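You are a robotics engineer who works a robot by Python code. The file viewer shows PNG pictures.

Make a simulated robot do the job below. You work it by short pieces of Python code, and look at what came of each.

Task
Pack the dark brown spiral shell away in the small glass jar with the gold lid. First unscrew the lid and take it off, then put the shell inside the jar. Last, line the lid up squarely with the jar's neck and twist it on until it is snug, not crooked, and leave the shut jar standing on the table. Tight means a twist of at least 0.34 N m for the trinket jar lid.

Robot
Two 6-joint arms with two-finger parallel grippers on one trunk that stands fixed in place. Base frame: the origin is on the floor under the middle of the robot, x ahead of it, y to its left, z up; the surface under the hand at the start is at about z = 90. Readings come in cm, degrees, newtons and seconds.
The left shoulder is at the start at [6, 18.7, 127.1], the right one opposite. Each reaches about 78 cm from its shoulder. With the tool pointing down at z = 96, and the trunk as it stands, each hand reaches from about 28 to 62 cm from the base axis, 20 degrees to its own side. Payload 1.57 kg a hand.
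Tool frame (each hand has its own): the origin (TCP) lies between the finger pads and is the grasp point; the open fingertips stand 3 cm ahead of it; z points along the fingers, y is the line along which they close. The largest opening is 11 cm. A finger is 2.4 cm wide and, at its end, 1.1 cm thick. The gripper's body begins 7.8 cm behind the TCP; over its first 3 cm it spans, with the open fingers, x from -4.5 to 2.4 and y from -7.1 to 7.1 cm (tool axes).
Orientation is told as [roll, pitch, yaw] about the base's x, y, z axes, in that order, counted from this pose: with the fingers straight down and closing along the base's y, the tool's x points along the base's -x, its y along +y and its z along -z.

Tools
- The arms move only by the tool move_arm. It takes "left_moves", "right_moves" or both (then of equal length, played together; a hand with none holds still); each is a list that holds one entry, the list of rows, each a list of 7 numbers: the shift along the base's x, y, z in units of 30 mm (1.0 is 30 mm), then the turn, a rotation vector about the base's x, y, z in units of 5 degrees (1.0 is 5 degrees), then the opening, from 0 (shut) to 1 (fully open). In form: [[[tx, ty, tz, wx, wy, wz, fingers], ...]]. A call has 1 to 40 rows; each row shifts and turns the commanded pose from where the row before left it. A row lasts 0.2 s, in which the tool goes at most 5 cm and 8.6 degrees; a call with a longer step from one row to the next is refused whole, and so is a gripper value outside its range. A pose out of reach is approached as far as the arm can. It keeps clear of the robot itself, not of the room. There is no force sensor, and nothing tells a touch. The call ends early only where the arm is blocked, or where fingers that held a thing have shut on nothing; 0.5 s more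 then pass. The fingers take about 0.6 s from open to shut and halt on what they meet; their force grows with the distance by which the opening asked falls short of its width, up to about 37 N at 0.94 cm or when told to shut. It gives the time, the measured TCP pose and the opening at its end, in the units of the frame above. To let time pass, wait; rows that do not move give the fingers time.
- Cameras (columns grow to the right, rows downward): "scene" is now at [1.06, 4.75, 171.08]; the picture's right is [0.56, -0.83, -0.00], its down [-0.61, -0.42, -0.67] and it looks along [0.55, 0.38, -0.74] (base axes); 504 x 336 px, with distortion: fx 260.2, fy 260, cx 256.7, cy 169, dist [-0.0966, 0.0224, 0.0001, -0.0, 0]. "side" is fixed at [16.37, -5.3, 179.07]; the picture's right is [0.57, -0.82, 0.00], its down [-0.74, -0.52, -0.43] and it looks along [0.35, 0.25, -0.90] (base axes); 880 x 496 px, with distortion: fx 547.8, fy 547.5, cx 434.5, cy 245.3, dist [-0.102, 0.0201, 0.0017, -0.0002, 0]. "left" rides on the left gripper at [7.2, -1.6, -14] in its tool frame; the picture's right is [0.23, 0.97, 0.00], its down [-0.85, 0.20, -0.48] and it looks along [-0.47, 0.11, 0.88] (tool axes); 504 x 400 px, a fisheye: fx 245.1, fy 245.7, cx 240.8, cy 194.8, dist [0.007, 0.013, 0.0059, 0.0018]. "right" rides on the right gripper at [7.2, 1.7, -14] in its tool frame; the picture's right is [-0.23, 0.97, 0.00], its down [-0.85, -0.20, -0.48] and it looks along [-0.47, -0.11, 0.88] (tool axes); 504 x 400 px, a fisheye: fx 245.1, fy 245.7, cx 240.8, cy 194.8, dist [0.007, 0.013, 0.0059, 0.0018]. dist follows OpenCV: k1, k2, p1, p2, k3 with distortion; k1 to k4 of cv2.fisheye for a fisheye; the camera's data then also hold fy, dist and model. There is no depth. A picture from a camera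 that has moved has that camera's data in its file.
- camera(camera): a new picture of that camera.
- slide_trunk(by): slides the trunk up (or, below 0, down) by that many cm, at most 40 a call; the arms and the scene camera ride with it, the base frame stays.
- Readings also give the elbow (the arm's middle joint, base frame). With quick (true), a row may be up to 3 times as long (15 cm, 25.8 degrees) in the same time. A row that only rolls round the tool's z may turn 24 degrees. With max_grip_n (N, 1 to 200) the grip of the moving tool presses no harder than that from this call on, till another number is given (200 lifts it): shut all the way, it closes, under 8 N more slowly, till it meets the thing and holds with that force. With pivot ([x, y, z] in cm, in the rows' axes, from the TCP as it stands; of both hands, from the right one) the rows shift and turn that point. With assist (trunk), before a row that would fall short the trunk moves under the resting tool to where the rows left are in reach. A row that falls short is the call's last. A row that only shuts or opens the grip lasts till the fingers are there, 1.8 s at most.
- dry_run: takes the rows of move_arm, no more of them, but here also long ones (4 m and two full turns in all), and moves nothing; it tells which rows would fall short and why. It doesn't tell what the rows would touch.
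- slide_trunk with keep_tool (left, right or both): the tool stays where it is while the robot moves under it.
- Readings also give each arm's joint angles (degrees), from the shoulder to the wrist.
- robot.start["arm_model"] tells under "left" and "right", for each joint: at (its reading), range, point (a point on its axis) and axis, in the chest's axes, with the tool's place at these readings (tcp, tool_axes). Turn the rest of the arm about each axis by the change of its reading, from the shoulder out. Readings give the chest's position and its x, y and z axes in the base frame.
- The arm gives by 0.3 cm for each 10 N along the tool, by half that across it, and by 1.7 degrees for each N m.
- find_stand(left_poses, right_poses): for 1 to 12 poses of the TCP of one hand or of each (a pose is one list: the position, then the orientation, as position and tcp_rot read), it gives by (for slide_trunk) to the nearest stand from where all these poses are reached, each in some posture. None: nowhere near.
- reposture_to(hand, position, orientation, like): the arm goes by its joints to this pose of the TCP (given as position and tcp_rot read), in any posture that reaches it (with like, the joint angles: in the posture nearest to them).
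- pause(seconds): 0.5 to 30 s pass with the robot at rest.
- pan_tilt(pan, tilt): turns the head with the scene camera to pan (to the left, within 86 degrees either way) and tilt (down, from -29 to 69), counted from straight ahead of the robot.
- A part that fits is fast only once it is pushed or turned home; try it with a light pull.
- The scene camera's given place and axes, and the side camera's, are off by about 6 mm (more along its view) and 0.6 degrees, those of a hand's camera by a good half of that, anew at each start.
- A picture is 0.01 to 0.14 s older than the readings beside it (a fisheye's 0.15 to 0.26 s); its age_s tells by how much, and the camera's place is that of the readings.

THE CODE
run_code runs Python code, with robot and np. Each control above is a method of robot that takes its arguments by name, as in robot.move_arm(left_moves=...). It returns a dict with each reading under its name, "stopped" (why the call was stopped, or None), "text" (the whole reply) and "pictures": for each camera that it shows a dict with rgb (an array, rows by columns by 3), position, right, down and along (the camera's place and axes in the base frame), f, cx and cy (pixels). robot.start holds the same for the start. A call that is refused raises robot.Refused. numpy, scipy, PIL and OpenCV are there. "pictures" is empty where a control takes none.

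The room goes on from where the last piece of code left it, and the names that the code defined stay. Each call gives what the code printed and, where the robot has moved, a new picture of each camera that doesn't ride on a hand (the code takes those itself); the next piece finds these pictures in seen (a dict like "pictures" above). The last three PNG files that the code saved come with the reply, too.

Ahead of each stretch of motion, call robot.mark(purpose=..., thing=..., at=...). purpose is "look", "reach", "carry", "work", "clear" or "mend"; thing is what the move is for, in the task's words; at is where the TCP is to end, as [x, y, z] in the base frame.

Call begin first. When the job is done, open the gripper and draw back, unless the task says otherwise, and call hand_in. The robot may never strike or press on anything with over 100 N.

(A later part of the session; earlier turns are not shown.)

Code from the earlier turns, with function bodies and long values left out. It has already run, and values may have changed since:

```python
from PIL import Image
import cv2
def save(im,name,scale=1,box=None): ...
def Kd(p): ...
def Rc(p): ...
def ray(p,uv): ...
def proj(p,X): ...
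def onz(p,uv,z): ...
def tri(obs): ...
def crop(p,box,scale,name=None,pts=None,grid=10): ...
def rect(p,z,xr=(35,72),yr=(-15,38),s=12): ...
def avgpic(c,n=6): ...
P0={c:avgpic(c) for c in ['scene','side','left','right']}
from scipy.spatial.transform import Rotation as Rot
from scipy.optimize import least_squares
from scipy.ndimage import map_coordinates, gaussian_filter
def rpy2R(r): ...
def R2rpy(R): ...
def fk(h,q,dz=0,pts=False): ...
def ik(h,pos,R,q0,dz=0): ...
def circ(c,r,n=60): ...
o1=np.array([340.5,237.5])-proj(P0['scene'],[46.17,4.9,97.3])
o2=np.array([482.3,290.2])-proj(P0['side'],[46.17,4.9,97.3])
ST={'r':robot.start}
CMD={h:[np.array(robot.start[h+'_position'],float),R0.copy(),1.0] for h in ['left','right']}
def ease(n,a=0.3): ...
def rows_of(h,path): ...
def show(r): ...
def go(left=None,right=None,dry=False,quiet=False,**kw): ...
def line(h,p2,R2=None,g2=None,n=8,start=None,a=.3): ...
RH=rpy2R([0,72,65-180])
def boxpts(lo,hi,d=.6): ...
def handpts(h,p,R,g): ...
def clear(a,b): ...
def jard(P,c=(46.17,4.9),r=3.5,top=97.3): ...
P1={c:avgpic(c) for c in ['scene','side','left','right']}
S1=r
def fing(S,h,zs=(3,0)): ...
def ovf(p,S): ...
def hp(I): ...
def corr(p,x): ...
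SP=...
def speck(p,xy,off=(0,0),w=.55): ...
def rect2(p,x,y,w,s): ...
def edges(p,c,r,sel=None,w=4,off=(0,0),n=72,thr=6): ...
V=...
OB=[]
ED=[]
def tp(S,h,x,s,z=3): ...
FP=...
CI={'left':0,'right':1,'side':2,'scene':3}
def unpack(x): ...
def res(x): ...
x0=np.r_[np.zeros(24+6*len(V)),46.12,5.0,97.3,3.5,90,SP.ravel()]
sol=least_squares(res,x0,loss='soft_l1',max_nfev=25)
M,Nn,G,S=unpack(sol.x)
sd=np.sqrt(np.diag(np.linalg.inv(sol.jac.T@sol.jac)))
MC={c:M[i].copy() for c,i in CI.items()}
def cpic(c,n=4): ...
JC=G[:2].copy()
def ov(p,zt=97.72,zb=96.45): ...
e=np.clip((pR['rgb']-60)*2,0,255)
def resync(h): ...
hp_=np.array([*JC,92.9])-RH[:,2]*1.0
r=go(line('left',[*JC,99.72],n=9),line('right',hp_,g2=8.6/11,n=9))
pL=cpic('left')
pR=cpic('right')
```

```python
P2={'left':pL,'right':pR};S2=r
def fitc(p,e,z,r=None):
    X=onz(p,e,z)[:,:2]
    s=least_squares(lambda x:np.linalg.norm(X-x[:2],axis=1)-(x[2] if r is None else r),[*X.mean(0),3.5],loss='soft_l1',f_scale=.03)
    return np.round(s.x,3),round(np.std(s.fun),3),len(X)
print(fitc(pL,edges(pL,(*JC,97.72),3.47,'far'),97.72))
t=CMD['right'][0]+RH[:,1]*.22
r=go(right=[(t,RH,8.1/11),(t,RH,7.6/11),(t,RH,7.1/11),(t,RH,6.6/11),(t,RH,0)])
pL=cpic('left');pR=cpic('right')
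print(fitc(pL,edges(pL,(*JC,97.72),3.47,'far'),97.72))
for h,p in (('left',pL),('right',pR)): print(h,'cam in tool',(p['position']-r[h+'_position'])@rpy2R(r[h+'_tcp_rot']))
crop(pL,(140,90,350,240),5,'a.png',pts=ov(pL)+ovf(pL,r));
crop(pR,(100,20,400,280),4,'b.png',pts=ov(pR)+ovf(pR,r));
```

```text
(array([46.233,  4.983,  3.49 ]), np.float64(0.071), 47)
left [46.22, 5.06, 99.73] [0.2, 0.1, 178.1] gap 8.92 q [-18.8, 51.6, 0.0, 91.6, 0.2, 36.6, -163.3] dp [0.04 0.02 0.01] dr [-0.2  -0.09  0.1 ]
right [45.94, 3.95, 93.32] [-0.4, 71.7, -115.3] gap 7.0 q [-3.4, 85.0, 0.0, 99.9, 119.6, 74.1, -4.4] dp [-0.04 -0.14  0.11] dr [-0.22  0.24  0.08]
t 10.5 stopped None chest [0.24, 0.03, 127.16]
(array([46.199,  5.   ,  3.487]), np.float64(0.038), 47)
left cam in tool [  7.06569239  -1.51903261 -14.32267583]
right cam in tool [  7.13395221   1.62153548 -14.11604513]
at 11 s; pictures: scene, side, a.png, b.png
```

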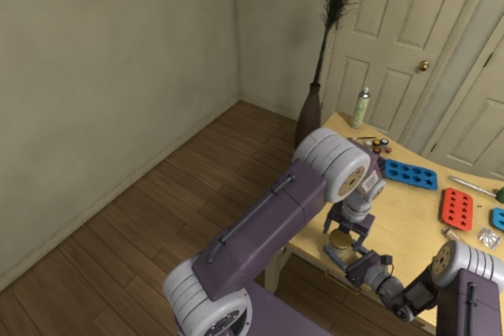

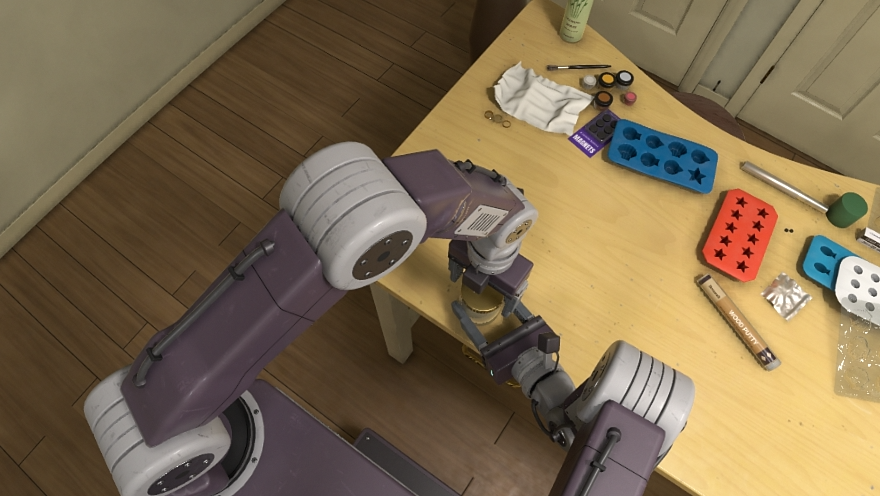

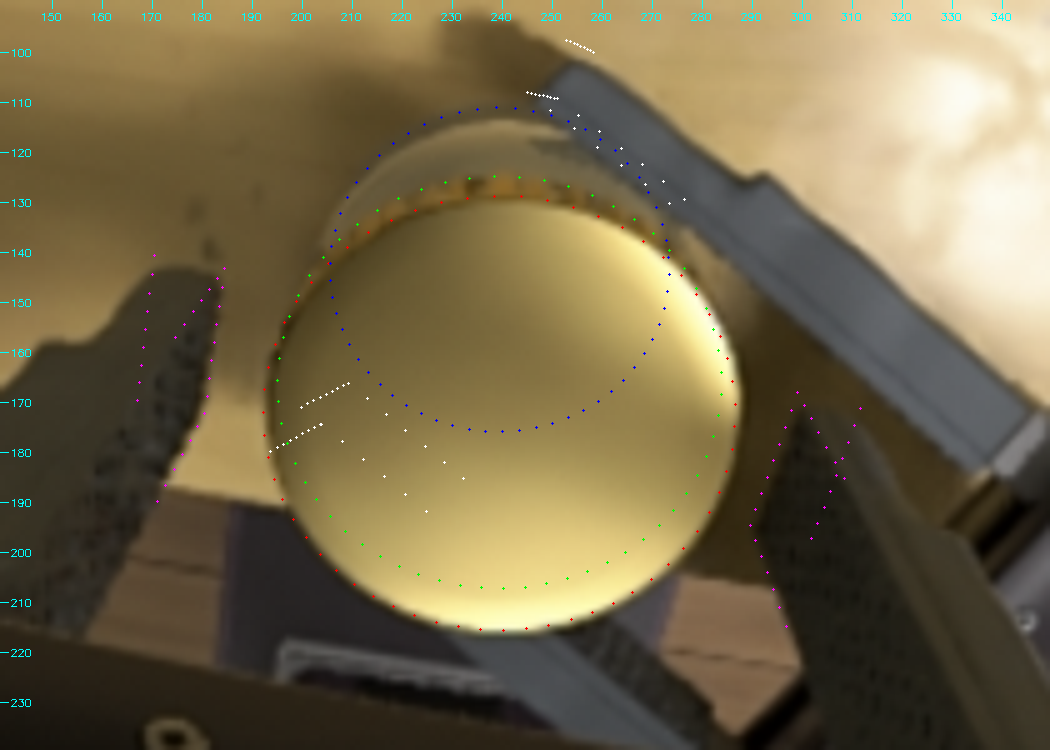

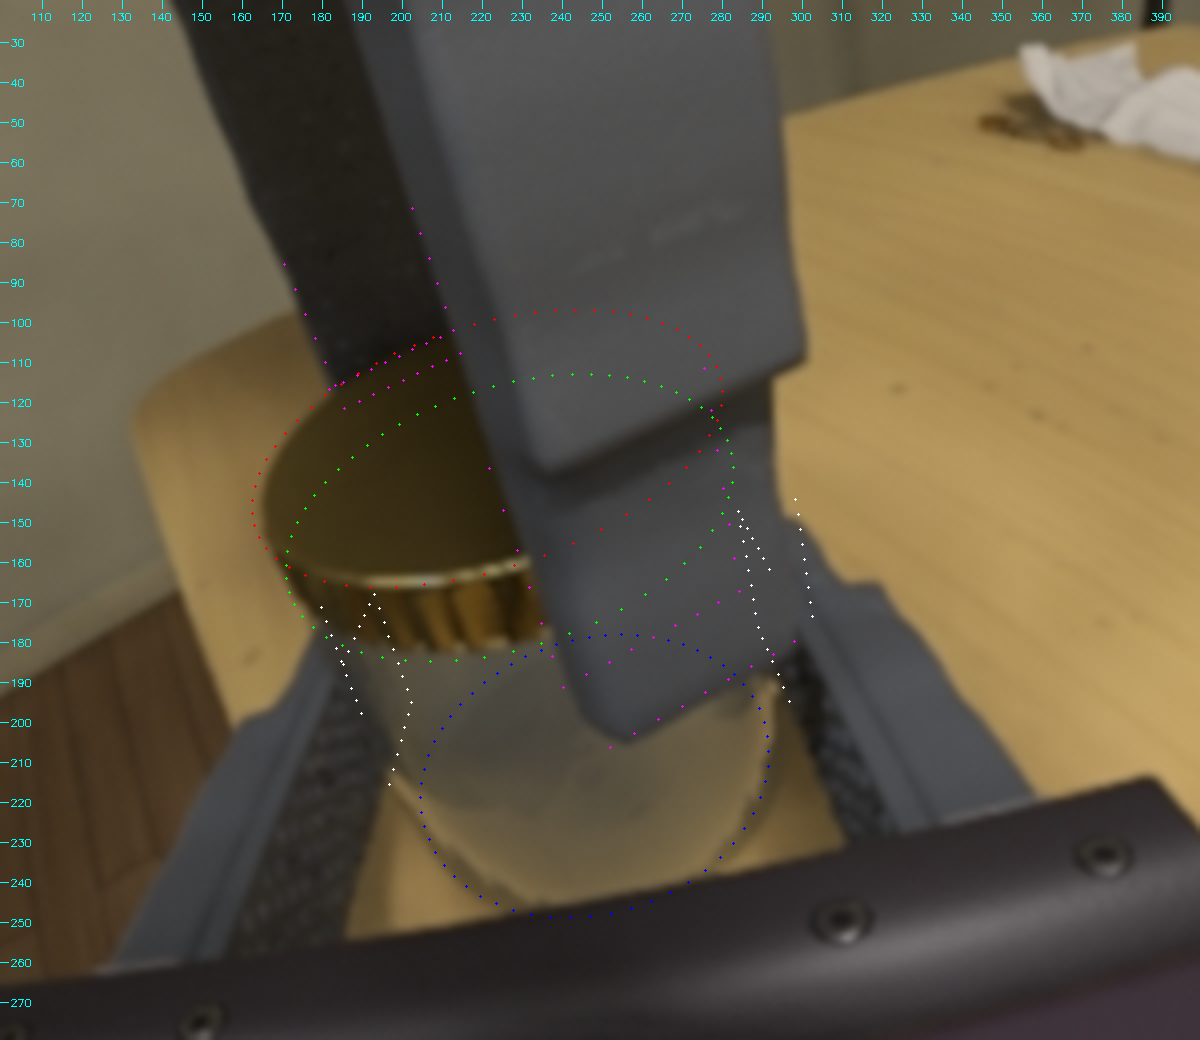

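```python
P3={'left':pL,'right':pR};S3=r
p,R,g=CMD['left']
robot.mark(purpose='reach',thing='gold lid',at=[float(x) for x in p])
r=go(left=[(p,R,8.2/11),(p,R,7.5/11),(p,R,6.9/11),(p,R,0)])
P4={c:cpic(c) for c in ('left','right')};S4=r
LP=p.copy(); YAW=[-182.]
def turn(y2,z2,n,g=0,xy=None,a=.3,**kw):
    p=CMD['left'][0].copy(); p2=np.array([*(p[:2] if xy is None else xy),z2]); y=YAW[0]
    r=go(left=[(p+(p2-p)*s,rpy2R([0,0,y+(y2-y)*s]),g) for s in ease(n,a)],**kw); YAW[0]=y2; return r
robot.mark(purpose='work',thing='gold lid: unscrew',at=[float(x) for x in p+[0,0,.3]])
r=turn(-122,LP[2]+.05,11)
P5={c:cpic(c) for c in ('left','right')};S5=r
def two(PA,PB,name='a.png'):
    Image.fromarray(np.vstack([np.hstack([crop(P['left'],(130,70,370,260),3),crop(P['right'],(120,70,360,260),3)]) for P in (PA,PB)])).save(name)
two(P4,P5)
```

```text
left [46.2, 5.04, 99.74] [0.1, -0.2, 177.9] gap 6.84 q [-18.8, 51.7, 0.0, 91.3, 0.3, 37.0, -163.4] dp [ 0.02 -0.    0.02] dr [-0.09  0.2  -0.1 ]
right [45.93, 3.96, 93.32] [-0.4, 71.7, -115.3] gap 7.0 q [-3.4, 85.0, 0.0, 99.9, 119.6, 74.1, -4.4] dp [-0.05 -0.13  0.11] dr [-0.22  0.24  0.08]
t 12.3 stopped None chest [0.23, 0.03, 127.16]
left [46.27, 5.07, 99.79] [-0.1, -0.2, -121.9] gap 6.84 q [-18.8, 51.7, 0.0, 91.1, 0.3, 37.2, -103.3] dp [0.09 0.03 0.02] dr [-0.12  0.19  0.1 ]
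right [45.94, 4.0, 93.32] [-0.4, 71.7, -115.2] gap 7.0 q [-3.4, 85.0, 0.0, 99.6, 119.4, 73.9, -4.2] dp [-0.04 -0.09  0.11] dr [-0.22  0.24  0.18]
t 14.9 stopped None chest [0.19, 0.03, 127.16]
at 15 s; pictures: scene, side, a.png
```

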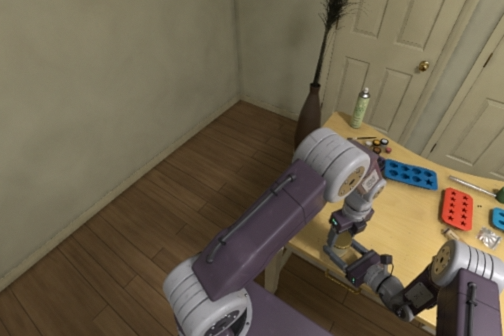

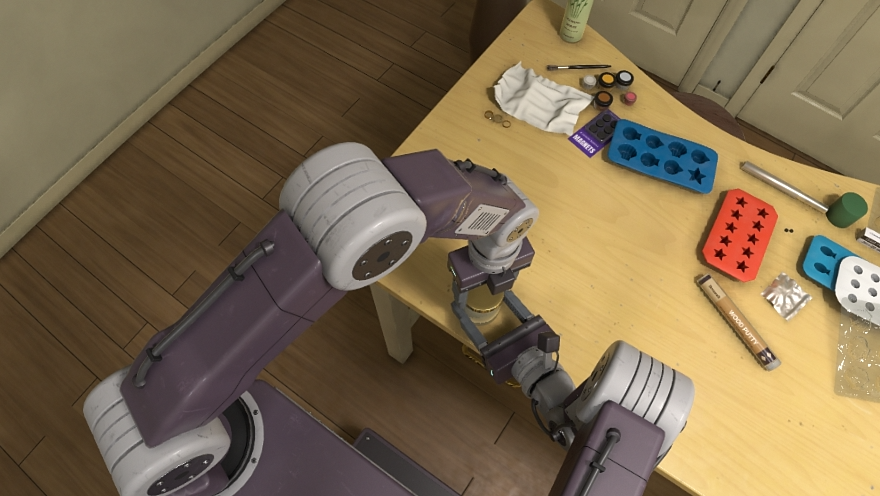

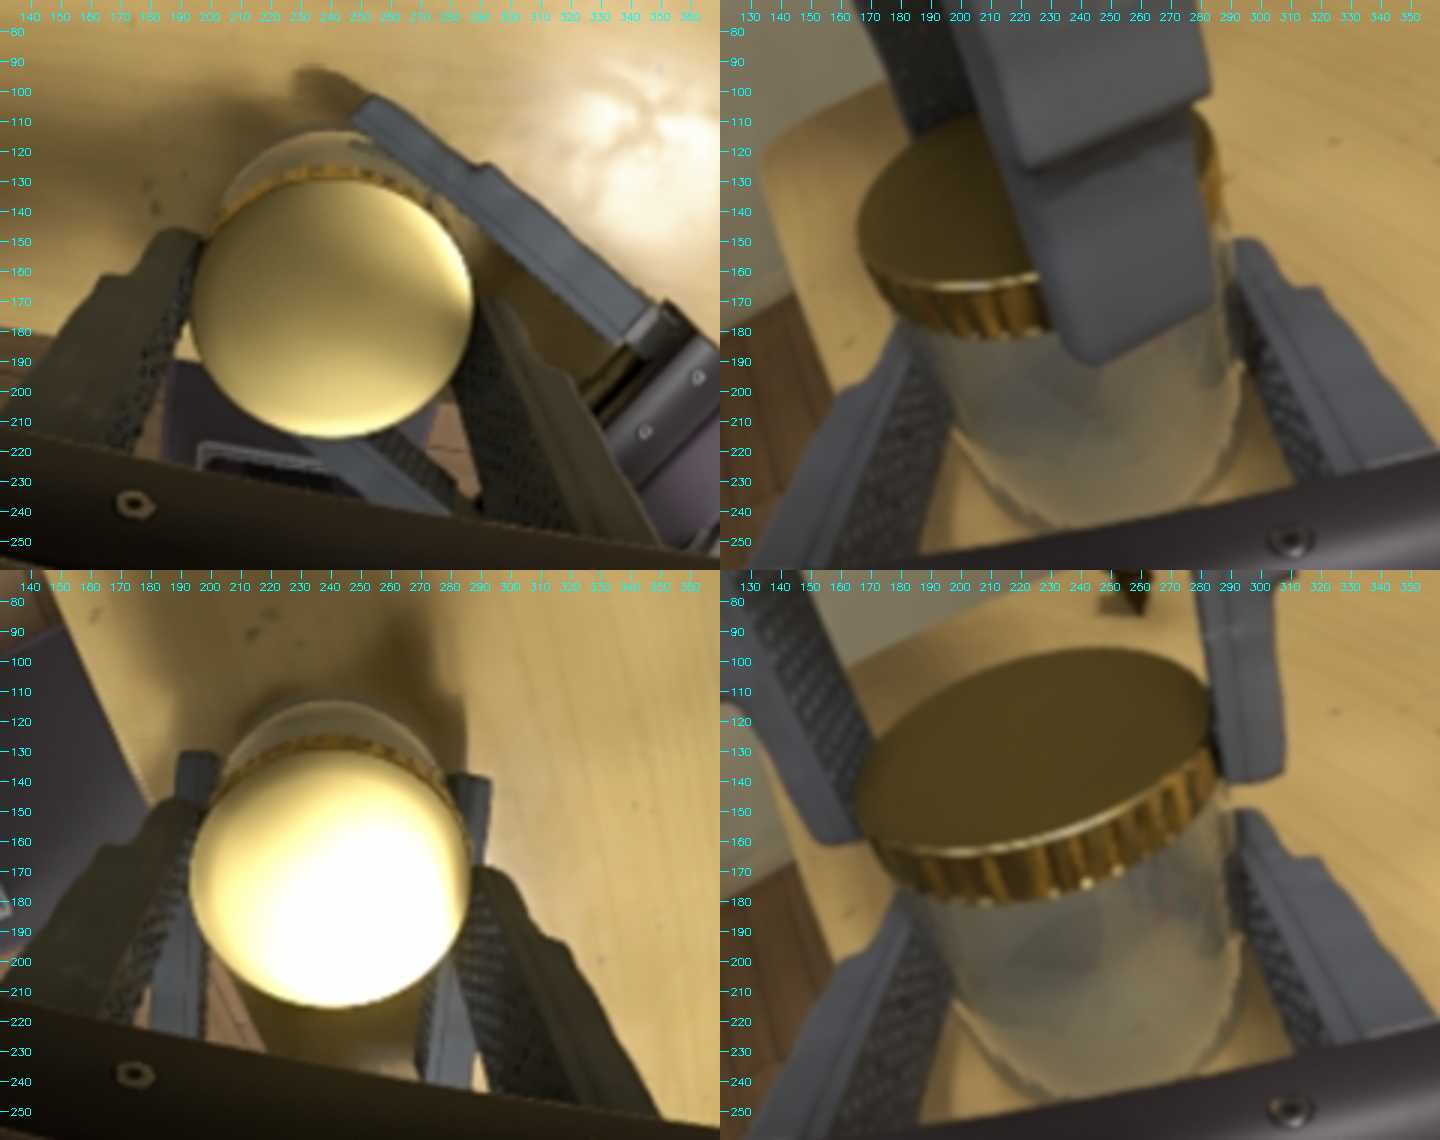

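```python
r=turn(58,LP[2]+.22,25,a=.15)
P6={c:cpic(c) for c in ('left','right')};S6=r
two(P5,P6)
for P in (P4,P5,P6):
    print(fitc(P['left'],edges(P['left'],(*JC,97.8),3.47,'far'),97.72+P['left']['position'][2]-P4['left']['position'][2]))
```

```text
left [46.32, 5.05, 100.1] [-0.1, -0.3, 57.7] gap 6.84 q [-19.0, 51.3, 0.0, 91.2, -0.5, 37.3, 77.1] dp [0.14 0.01 0.16] dr [ 0.2  -0.24 -0.3 ]
right [45.94, 3.92, 93.31] [-0.1, 71.8, -115.0] gap 7.0 q [-3.3, 85.1, 0.0, 99.7, 119.5, 74.2, -4.5] dp [-0.04 -0.17  0.1 ] dr [-0.17  0.11  0.1 ]
t 20.1 stopped None chest [0.22, 0.03, 127.16]
(array([46.252,  5.039,  3.476]), np.float64(0.053), 46)
(array([46.171,  4.966,  3.443]), np.float64(0.025), 47)
(array([46.206,  5.067,  3.562]), np.float64(0.063), 47)
at 20 s; pictures: scene, side, a.png
```

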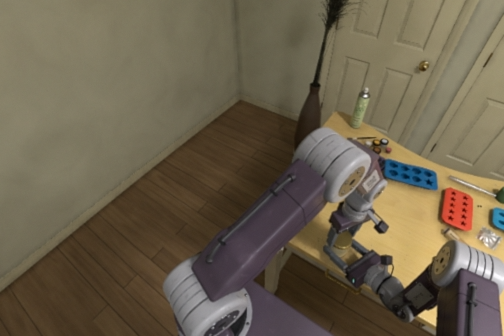

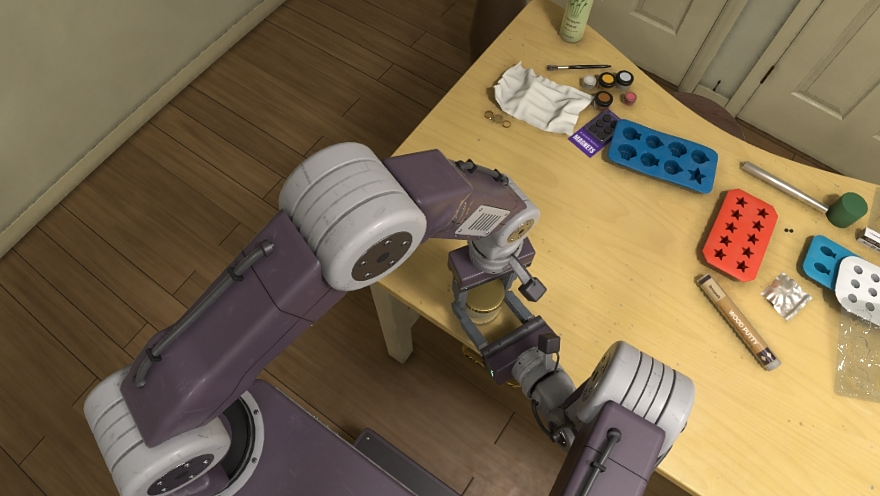

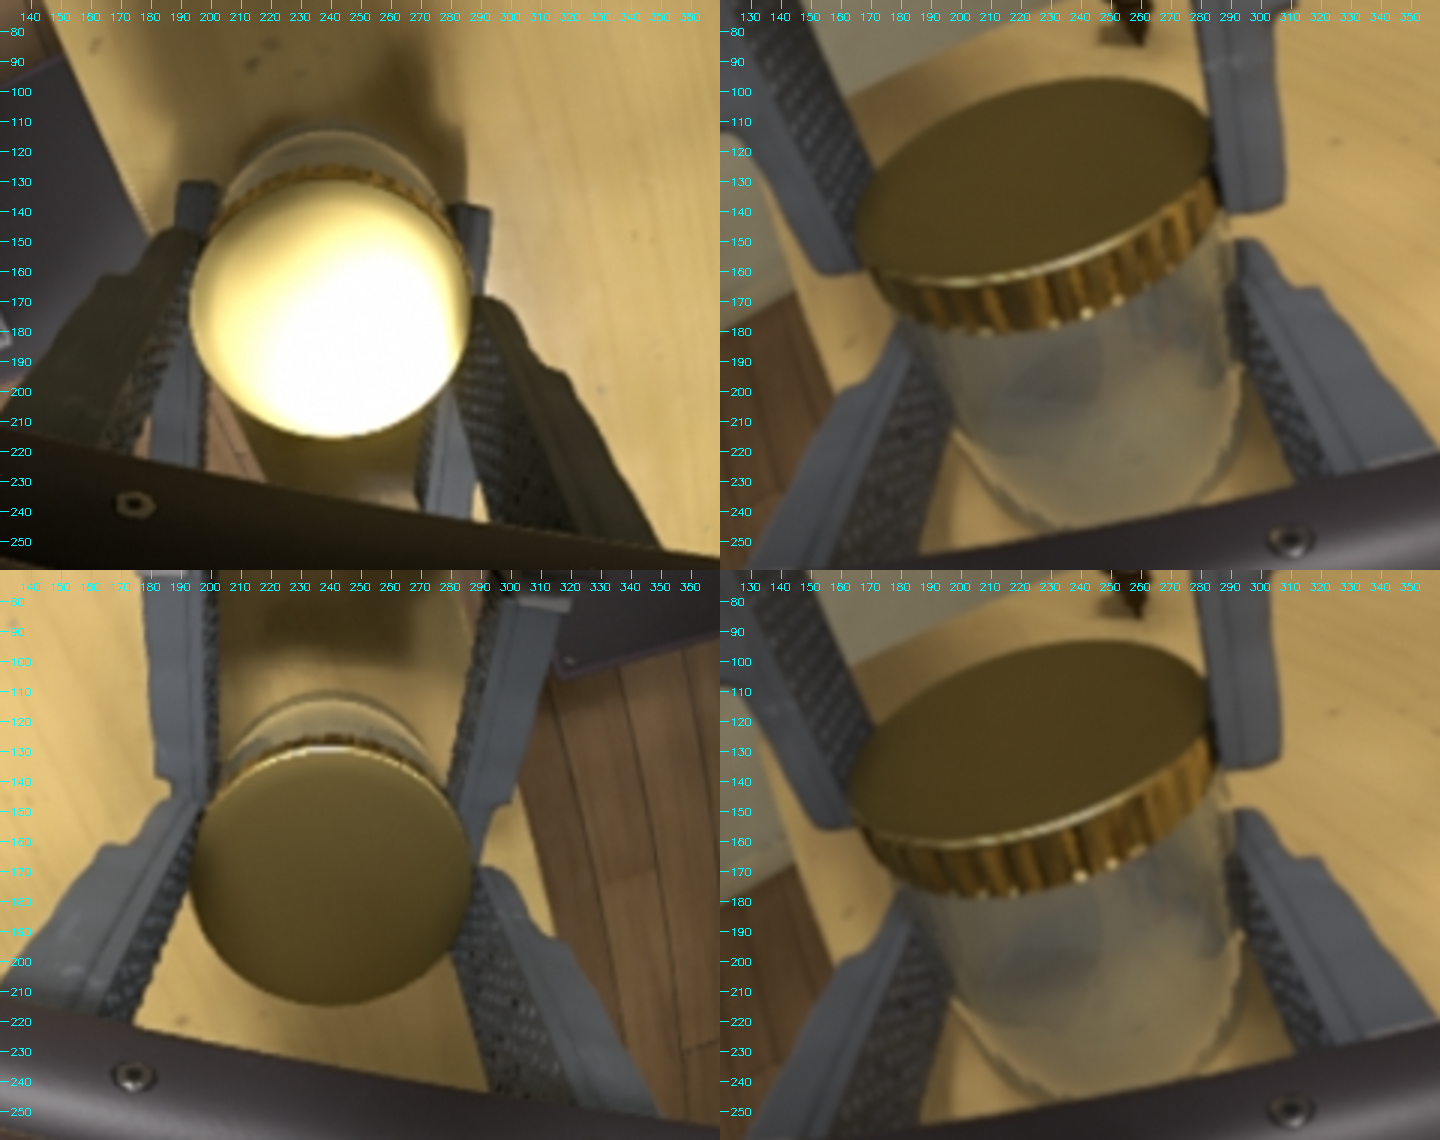

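```python
r=turn(149,LP[2]+.36,14,a=.25)
P7={c:cpic(c) for c in ('left','right')};S7=r
r=turn(149,LP[2]+.8,3)
P8={c:cpic(c) for c in ('left','right')};S8=r
two(P7,P8)
```

```text
left [46.24, 5.03, 100.09] [0.1, 0.1, 148.9] gap 6.84 q [-18.8, 51.1, 0.0, 91.7, 0.1, 37.0, 167.6] dp [ 0.06 -0.01  0.01] dr [-0.14 -0.03 -0.1 ]
right [45.97, 3.94, 93.32] [-0.4, 71.7, -115.3] gap 7.0 q [-3.4, 85.0, 0.0, 99.7, 119.6, 74.1, -4.4] dp [-0.01 -0.15  0.11] dr [-0.22  0.24  0.08]
t 23.3 stopped None chest [0.23, 0.01, 127.16]
left [46.16, 4.94, 100.6] [0.1, 0.2, 148.9] gap 6.84 q [-18.9, 50.4, 0.0, 91.7, 0.2, 37.7, 167.6] dp [-0.02 -0.1   0.08] dr [-0.19 -0.12 -0.1 ]
right [45.99, 3.96, 93.32] [-0.5, 71.8, -115.4] gap 7.0 q [-3.4, 85.0, 0.0, 99.7, 119.6, 74.1, -4.3] dp [ 0.01 -0.13  0.11] dr [-0.11  0.23  0.08]
t 24.2 stopped None chest [0.23, 0.03, 127.16]
at 24 s; pictures: scene, side, a.png
```

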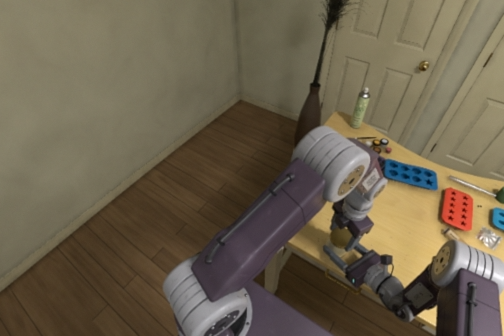

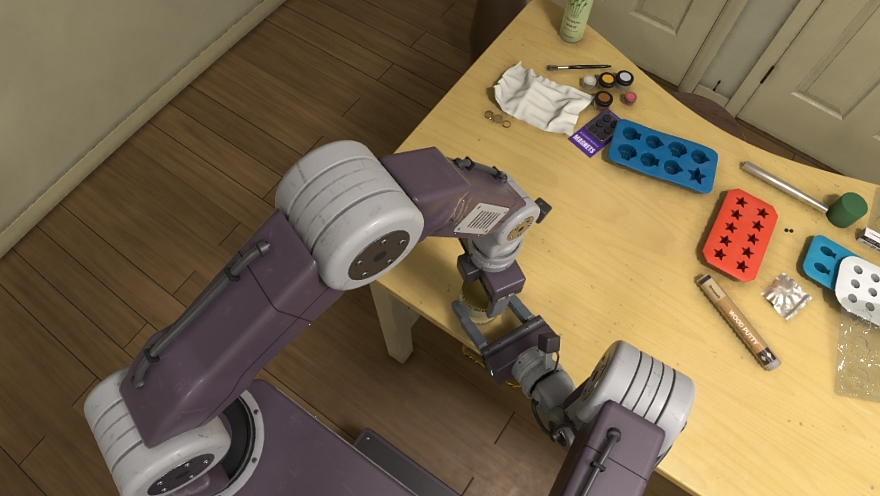

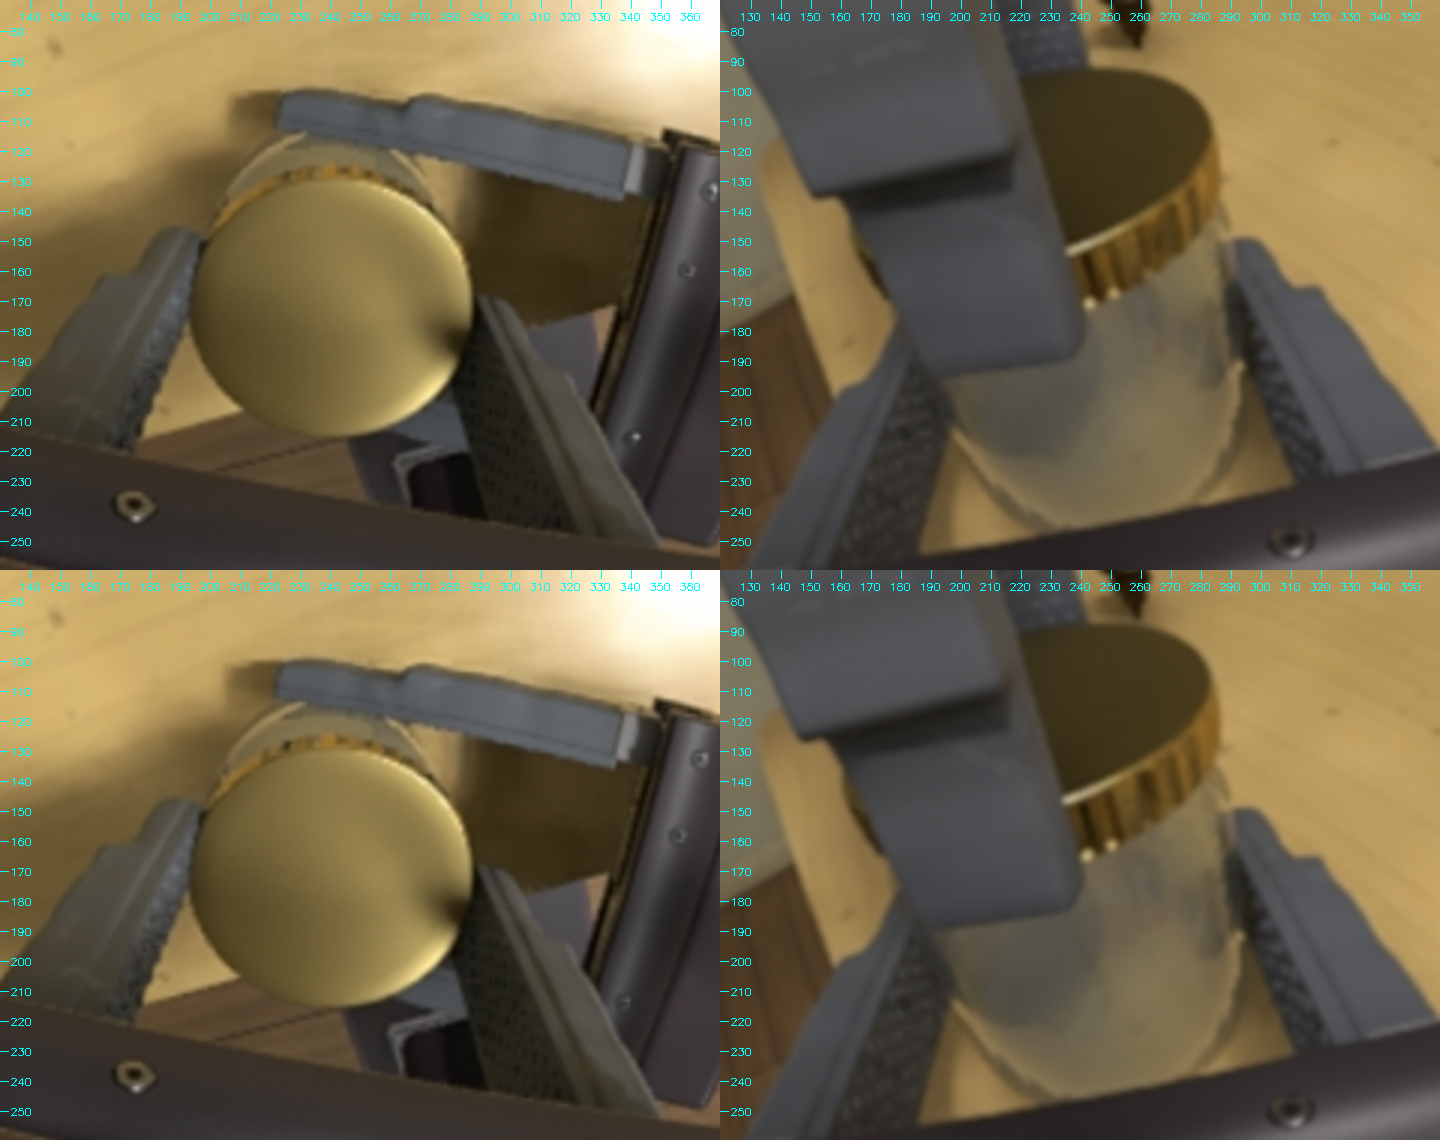

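```python
from scipy.interpolate import BSpline
def spline(ctrl,n,a=.3):
    C=np.array(ctrl,float);k=min(2,len(C)-1)
    t=np.r_[[0]*k,np.linspace(0,1,len(C)-k+1),[1]*k]; P=BSpline(t,C,k)(np.linspace(0,1,400))
    L=np.r_[0,np.cumsum(np.linalg.norm(np.diff(P,axis=0),axis=1))]; s=ease(n,a)
    return np.array([np.interp(s*L[-1],L,P[:,i]) for i in range(3)]).T,s
RL=rpy2R([0,0,149]); PARK=np.array([47.0,17.0,93.18]); p=CMD['left'][0]
P,s=spline([p,[p[0],p[1],103.2],[p[0],p[1]+1,105],[PARK[0],PARK[1],104.5],[PARK[0],PARK[1],97],PARK],18,a=.45)
print(np.round(P,1))
robot.mark(purpose='carry',thing='gold lid: take it off and set it aside',at=[float(x) for x in PARK])
r=go(left=[(x,RL,0) for x in P])
P9={c:cpic(c) for c in ('left','right','side','scene')};S9=r
save(P9['left']['rgb'],'a.png',2);crop(P9['right'],(120,40,360,260),5,'b.png');
```

```text
[[ 46.2   5.  100.7]
 [ 46.2   5.1 101.3]
 [ 46.2   5.1 102.3]
 [ 46.2   5.3 103.5]
 [ 46.2   6.4 104.6]
 [ 46.3   8.2 104.8]
 [ 46.5  10.1 104.8]
 [ 46.6  12.2 104.7]
 [ 46.8  14.2 104.3]
 [ 46.9  16.  103.3]
 [ 47.   16.9 101.6]
 [ 47.   17.   99.6]
 [ 47.   17.   97.8]
 [ 47.   17.   96.2]
 [ 47.   17.   94.9]
 [ 47.   17.   94. ]
 [ 47.   17.   93.4]
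 [ 47.   17.   93.2]]
left [47.05, 16.97, 93.27] [0.1, 0.1, 148.9] gap 6.84 q [-2.3, 60.0, 0.0, 93.1, 0.4, 26.8, 150.8] dp [ 0.05 -0.03  0.09] dr [-0.14 -0.03 -0.1 ]
right [45.98, 4.0, 93.32] [-0.4, 71.7, -115.2] gap 7.0 q [-3.4, 85.0, 0.0, 99.8, 119.6, 74.1, -4.3] dp [ 0.   -0.09  0.11] dr [-0.22  0.24  0.18]
t 28.0 stopped None chest [0.26, -0.06, 127.12]
at 28 s; pictures: scene, side, a.png, b.png
```

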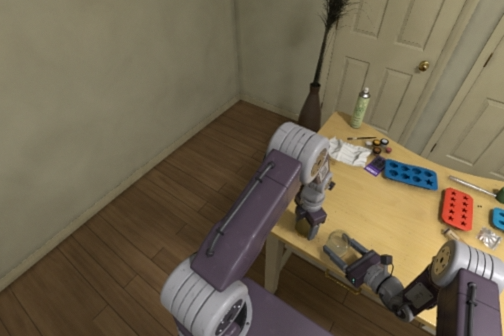

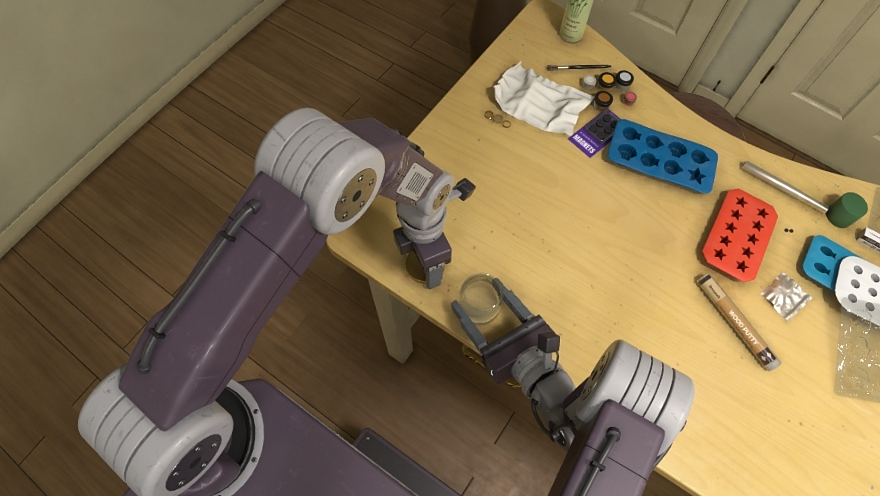

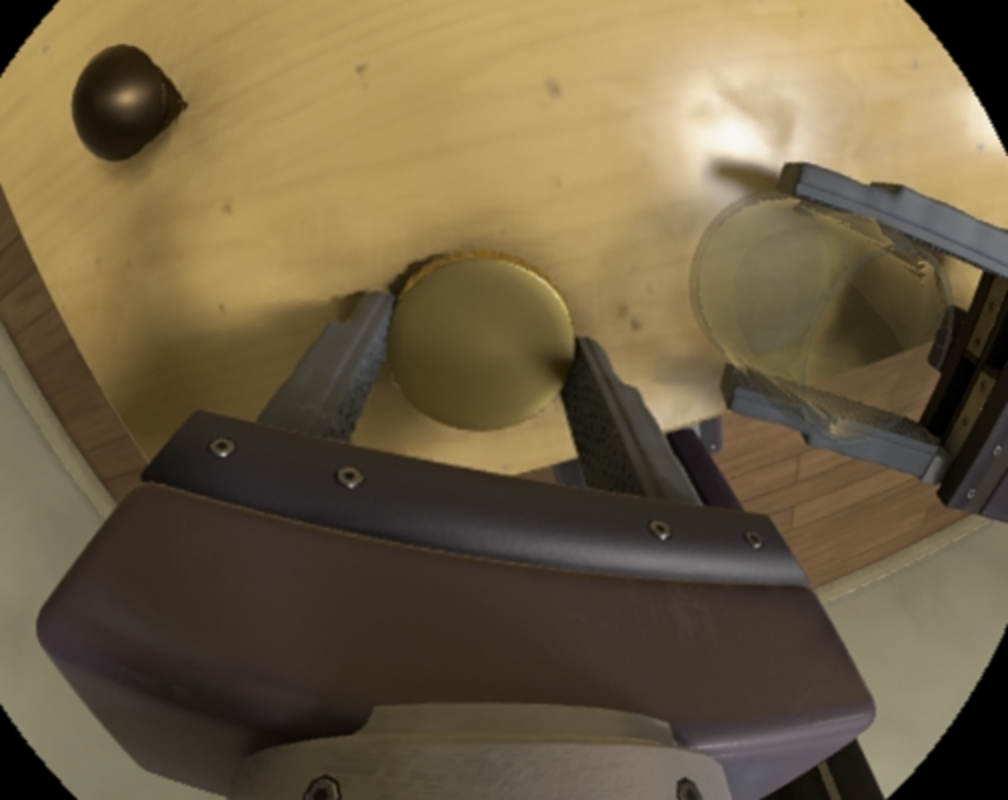

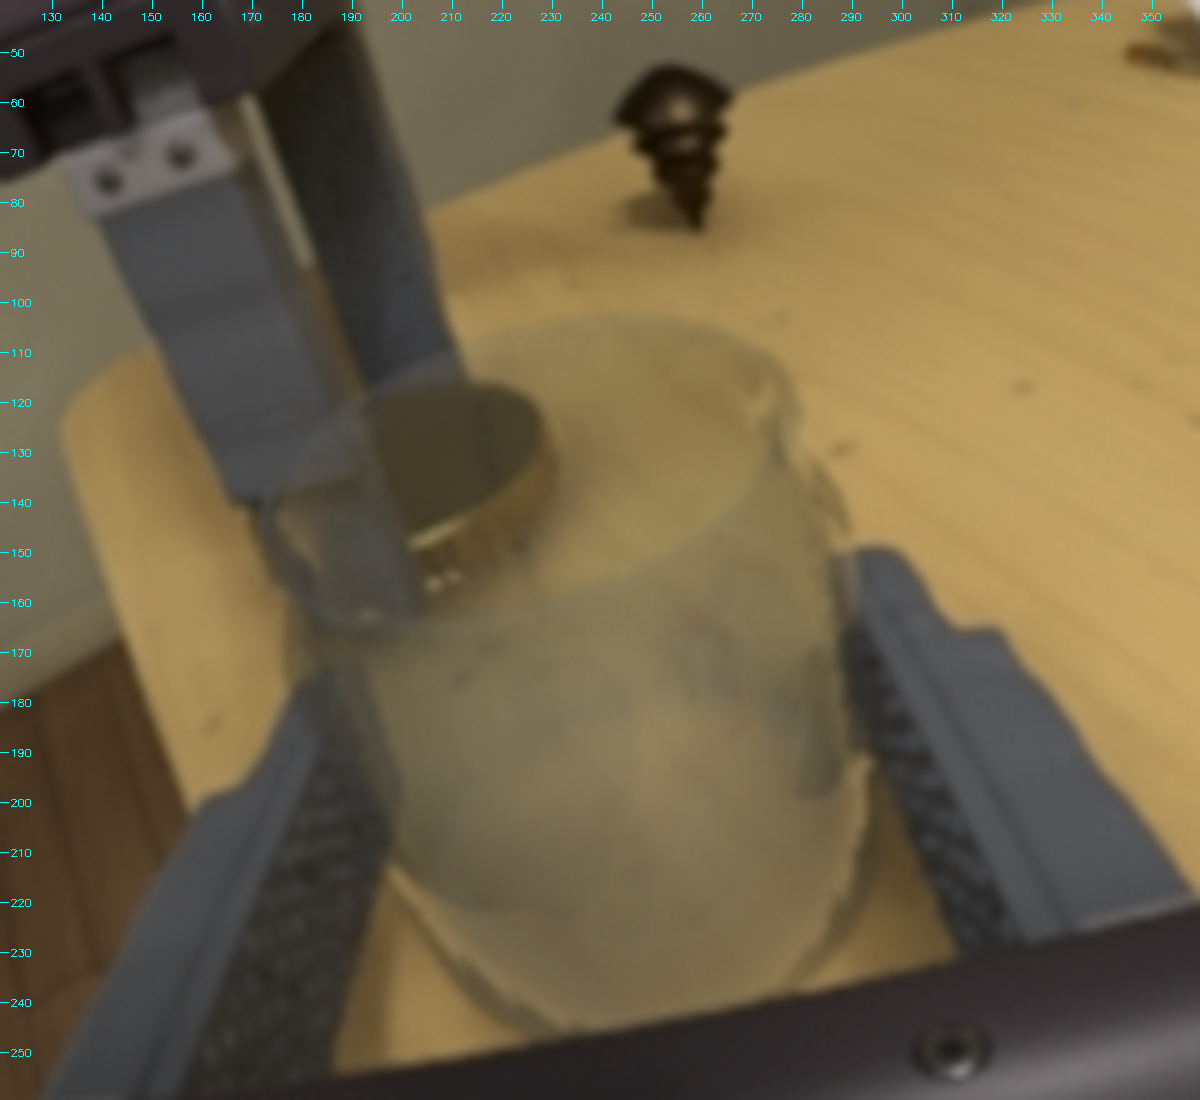

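```python
pR=P9['right'];pL=P9['left']
tip=[(pR,(259.5,86.5)),(pL,(94,52.3)),(corr(P0['right'],MC['right']),(402,151)),(corr(P0['side'],MC['side']),(430.2,194.5)),(corr(P1['left'],MC['left']),(102,6.5))]
print(tri(tip))
def sil(p,c,w=35,thr=.62):
    u,v=np.round(proj(p,c)).astype(int); u0=max(0,u-w);v0=max(0,v-w)
    I=cv2.resize(p['rgb'][v0:v+w,u0:u+w,0].astype(np.float32),None,fx=4,fy=4,interpolation=cv2.INTER_CUBIC)
    m=(I<np.median(I)*thr).astype(np.uint8)
    cs=cv2.findContours(m,cv2.RETR_EXTERNAL,cv2.CHAIN_APPROX_NONE)[0]
    c=[c for c in cs if cv2.pointPolygonTest(c,(float((u-u0)*4),float((v-v0)*4)),False)>0][0].reshape(-1,2)
    return (c+.5)/4-.5+[u0,v0]
def vrect(p,c,w=4,zr=(89,99),s=70):
    d=np.array(c)-p['position'][:2]; d/=np.linalg.norm(d); t=np.array([d[1],-d[0]])
    a=np.arange(-w,w,1/s); z=np.arange(zr[1],zr[0],-1/s); Z,A=np.meshgrid(z,a,indexing='ij')
    uv=proj(p,np.c_[c[0]+A.ravel()*t[0],c[1]+A.ravel()*t[1],Z.ravel()]).reshape(*Z.shape,2).astype(np.float32)
    I=cv2.remap(p['rgb'].astype(np.uint8),uv[...,0],uv[...,1],cv2.INTER_CUBIC)
    for k in range(zr[0]+1,zr[1]): 
        y=int((zr[1]-k)*s); cv2.putText(I,str(k),(0,y+4),0,.4,(0,255,255),1)
        for j in range(-w+1,w): cv2.circle(I,(int((j+w)*s),y),1,(0,255,255),-1)
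    return I
T=tri(tip)[0]
Image.fromarray(np.hstack([vrect(pR,T[:2],3,(89,97),90),vrect(pL,T[:2],3,(89,97),90)])).save('a.png')
# rim circle from far silhouettes
SV=[pL,corr(P0['left'],MC['left']),corr(P0['side'],MC['side'])]
E=[]
for p in SV:
    e=sil(p,[*T[:2],93.7],50 if p is pL else 25); X=onz(p,e,93.7)[:,:2]-T[:2]; d=T[:2]-p['position'][:2]; d/=np.linalg.norm(d)
    E.append(e[(X@d)>-.3][::3])
s=least_squares(lambda x:np.concatenate([np.linalg.norm(onz(p,e,x[2])[:,:2]-x[:2],axis=1)-x[3] for p,e in zip(SV,E)]),[*T[:2],93.7,1.8]); print(s.x,np.std(s.fun))
SH=s.x
JC=np.array([46.22,5.02])
def ovm(p): return [((255,0,0),proj(p,circ((*JC,97.5),3.15,40))),((0,255,0),proj(p,circ((*JC,97.5),2.9,40)))]
def enh(p,box,k=2.2):
    m=p['rgb'][box[1]:box[3],box[0]:box[2]].mean((0,1)); return np.clip((p['rgb']-m)*k+128,0,255)
b1=(160,90,300,190);b2=(370,85,510,225);b3=(450,262,520,332)
Image.fromarray(np.vstack([crop(enh(pR,b1),b1,8,pts=ovm(pR)),np.hstack([crop(enh(pL,b2),b2,4,pts=ovm(pL)),crop(enh(P9['side'],b3),b3,8,pts=ovm(P9['side']))])])).save('b.png')
crop(pL,(20,10,110,95),10,'c.png',pts=[((255,0,0),proj(pL,circ(SH[:3],SH[3])))]);
```

```text
(array([59.86458632, 24.67156983, 89.60131852]), [array([-0.6, -0.2]), array([-1.6, -0.5]), array([-0.7, -0.1]), array([-0.1,  0.2]), array([-0.1, -0.2])])
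[59.90060265 24.80278546 93.72559041  1.87696214] 0.05427742170531794
at 28 s; pictures: a.png, b.png, c.png
```

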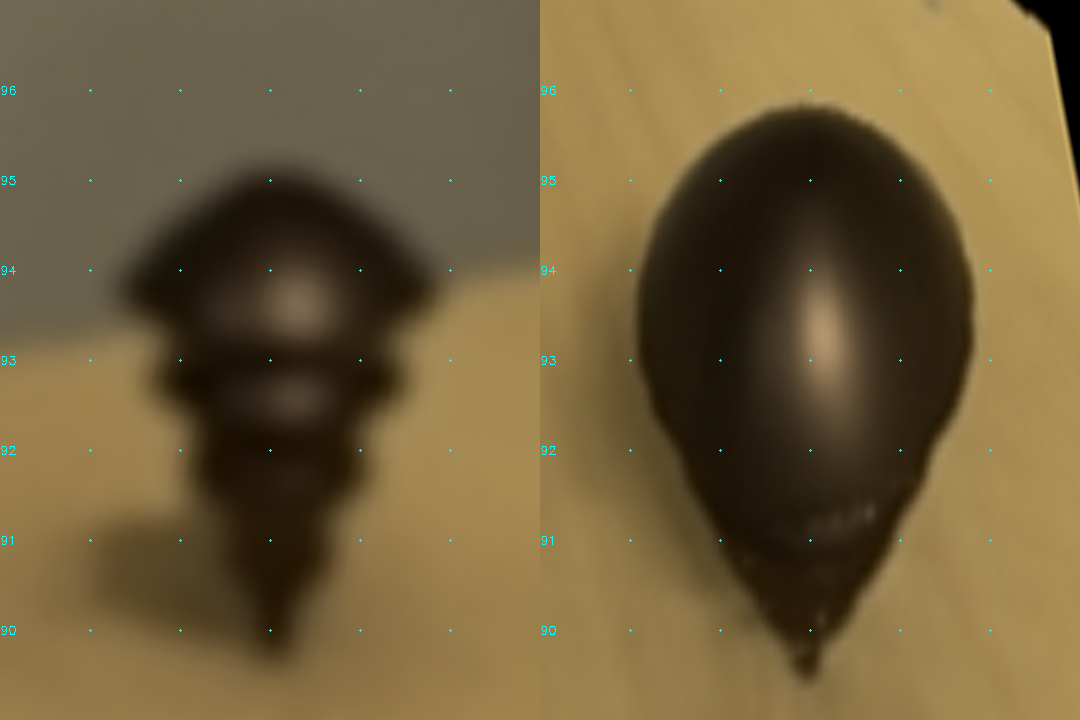

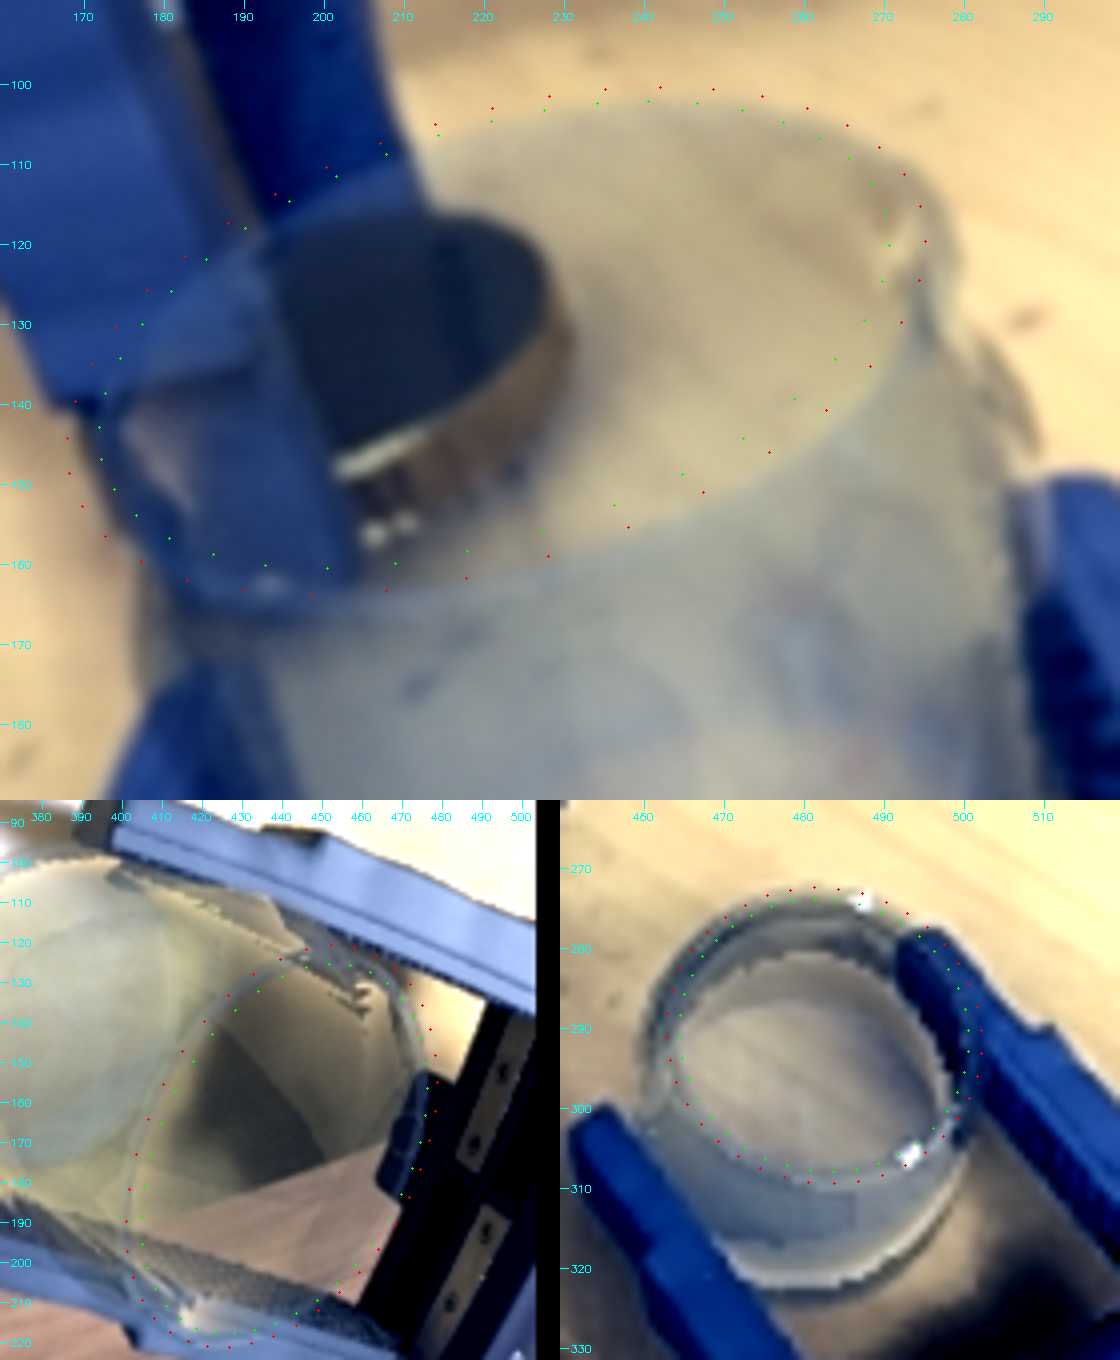

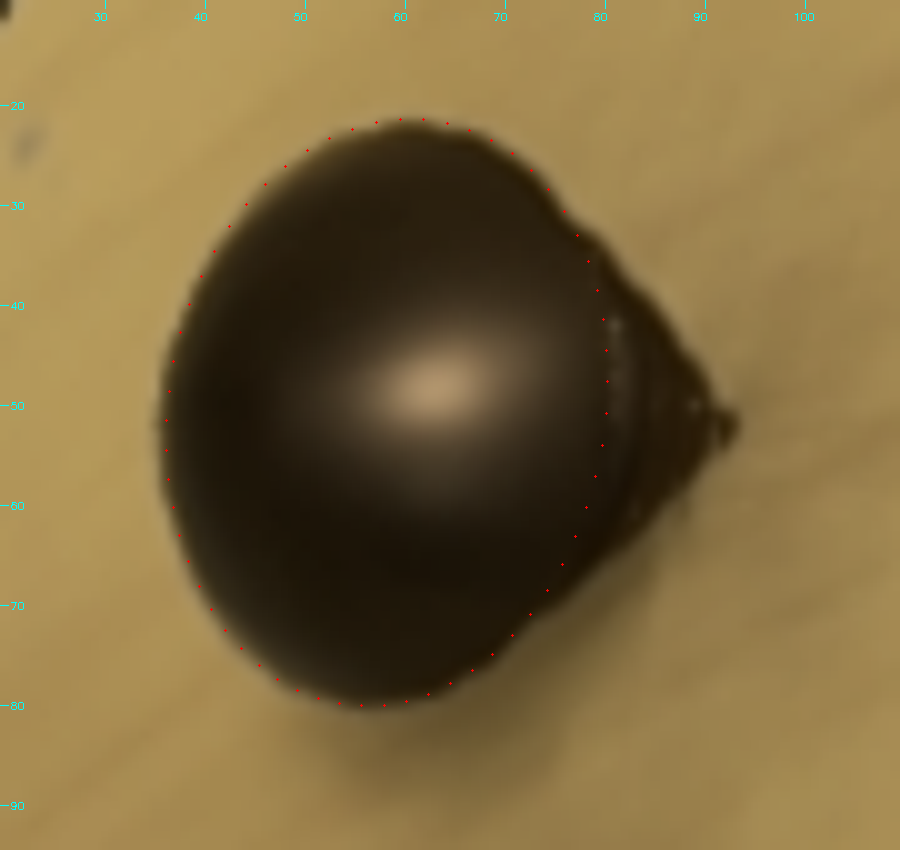

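```python
PARK[2]=93.06
RS=rpy2R([0,9,160]); SG=np.array([59.9,24.78,93.7]); gp=SG-RS[:,2]*2.4; pre=gp-RS[:,2]*3.2
P,s=spline([PARK,PARK+[0,0,4],[50,18.8,101],pre+[-2,-1,1.5],pre],13,a=.35)
w=Rot.from_matrix(RS@RL.T).as_rotvec()
path=[]
for x,k in zip(P,s):
    k2=np.clip((k-.15)/.85,0,1); path.append((x,Rot.from_rotvec(w*k2).as_matrix()@RL,(8.3+(6-8.3)*k2)/11))
print(np.round(P,1)); print([round(jard(handpts('left',*a),SG[:2],1.9,95.2),1) for a in path])
rel=[(PARK,RL,0),(PARK,RL,6.6/11),(PARK,RL,8.3/11)]
go(left=rel+path+[(gp,RS,.5)],dry=True)
print(ik('left',gp,RS,[6,80,0,60,0,30,150]))
robot.mark(purpose='clear',thing='gold lid',at=[float(x) for x in PARK])
go(left=rel)
robot.mark(purpose='reach',thing='dark brown spiral shell',at=[float(x) for x in gp])
r=go(left=path)
P10={c:cpic(c) for c in ('left','right','side')};S10=r
for c,n,b,k in (('left','a.png',(150,80,340,230),6),('right','b.png',(170,0,330,170),6)):
    p=P10[c]; crop(p,b,k,n,pts=[((255,0,0),proj(p,circ(SH[:3],SH[3],30)))]+ovf(p,r)[:1])
```

```text
[[ 47.   17.   93.4]
 [ 47.   17.   94.4]
 [ 47.2  17.1  96. ]
 [ 47.8  17.5  97.8]
 [ 48.8  18.1  99.4]
 [ 50.3  19.1 100.4]
 [ 51.9  20.2 100.8]
 [ 53.6  21.5 100.9]
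 [ 55.2  22.7 100.7]
 [ 56.8  23.7 100.4]
 [ 58.   24.5  99.9]
 [ 58.8  24.9  99.4]
 [ 59.1  25.1  99.2]]
[np.float64(7.5), np.float64(7.4), np.float64(7.2), np.float64(7.2), np.float64(6.3), np.float64(5.1), np.float64(3.9), np.float64(3.1), np.float64(2.7), np.float64(2.2), np.float64(1.8), np.float64(1.6), np.float64(1.6)]
left_moves 17 max step 3.200000000000011 1.7239183080196492
every row is in reach
(array([  8.46285073,  73.05165408,   0.        ,  53.32815071,
         5.97434716,  45.84459863, 147.68505099]), np.float64(2.6317003366489004e-14))
left [47.14, 17.07, 93.04] [0.2, 0.0, 148.9] gap 8.25 q [-2.2, 60.5, 0.0, 92.4, 0.3, 27.0, 150.8] dp [ 0.14  0.07 -0.02] dr [-0.17  0.1  -0.1 ]
right [45.98, 4.0, 93.32] [-0.4, 71.8, -115.3] gap 7.0 q [-3.4, 85.0, 0.0, 99.8, 119.6, 74.1, -4.3] dp [ 0.   -0.09  0.11] dr [-0.13  0.2   0.08]
t 28.7 stopped None chest [0.25, -0.06, 127.12]
left [59.05, 25.12, 99.21] [-0.1, 8.8, 160.0] gap 6.1 q [8.7, 66.9, 0.0, 58.7, 5.7, 46.7, 147.7] dp [-0.03  0.04 -0.02] dr [0.16 0.15 0.02]
right [45.94, 4.09, 93.27] [-0.4, 71.8, -115.3] gap 7.0 q [-3.4, 85.0, 0.0, 99.8, 119.6, 74.1, -4.4] dp [-0.04  0.    0.06] dr [-0.13  0.2   0.08]
t 31.8 stopped None chest [0.29, -0.03, 127.12]
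at 32 s; pictures: scene, side, a.png, b.png
```

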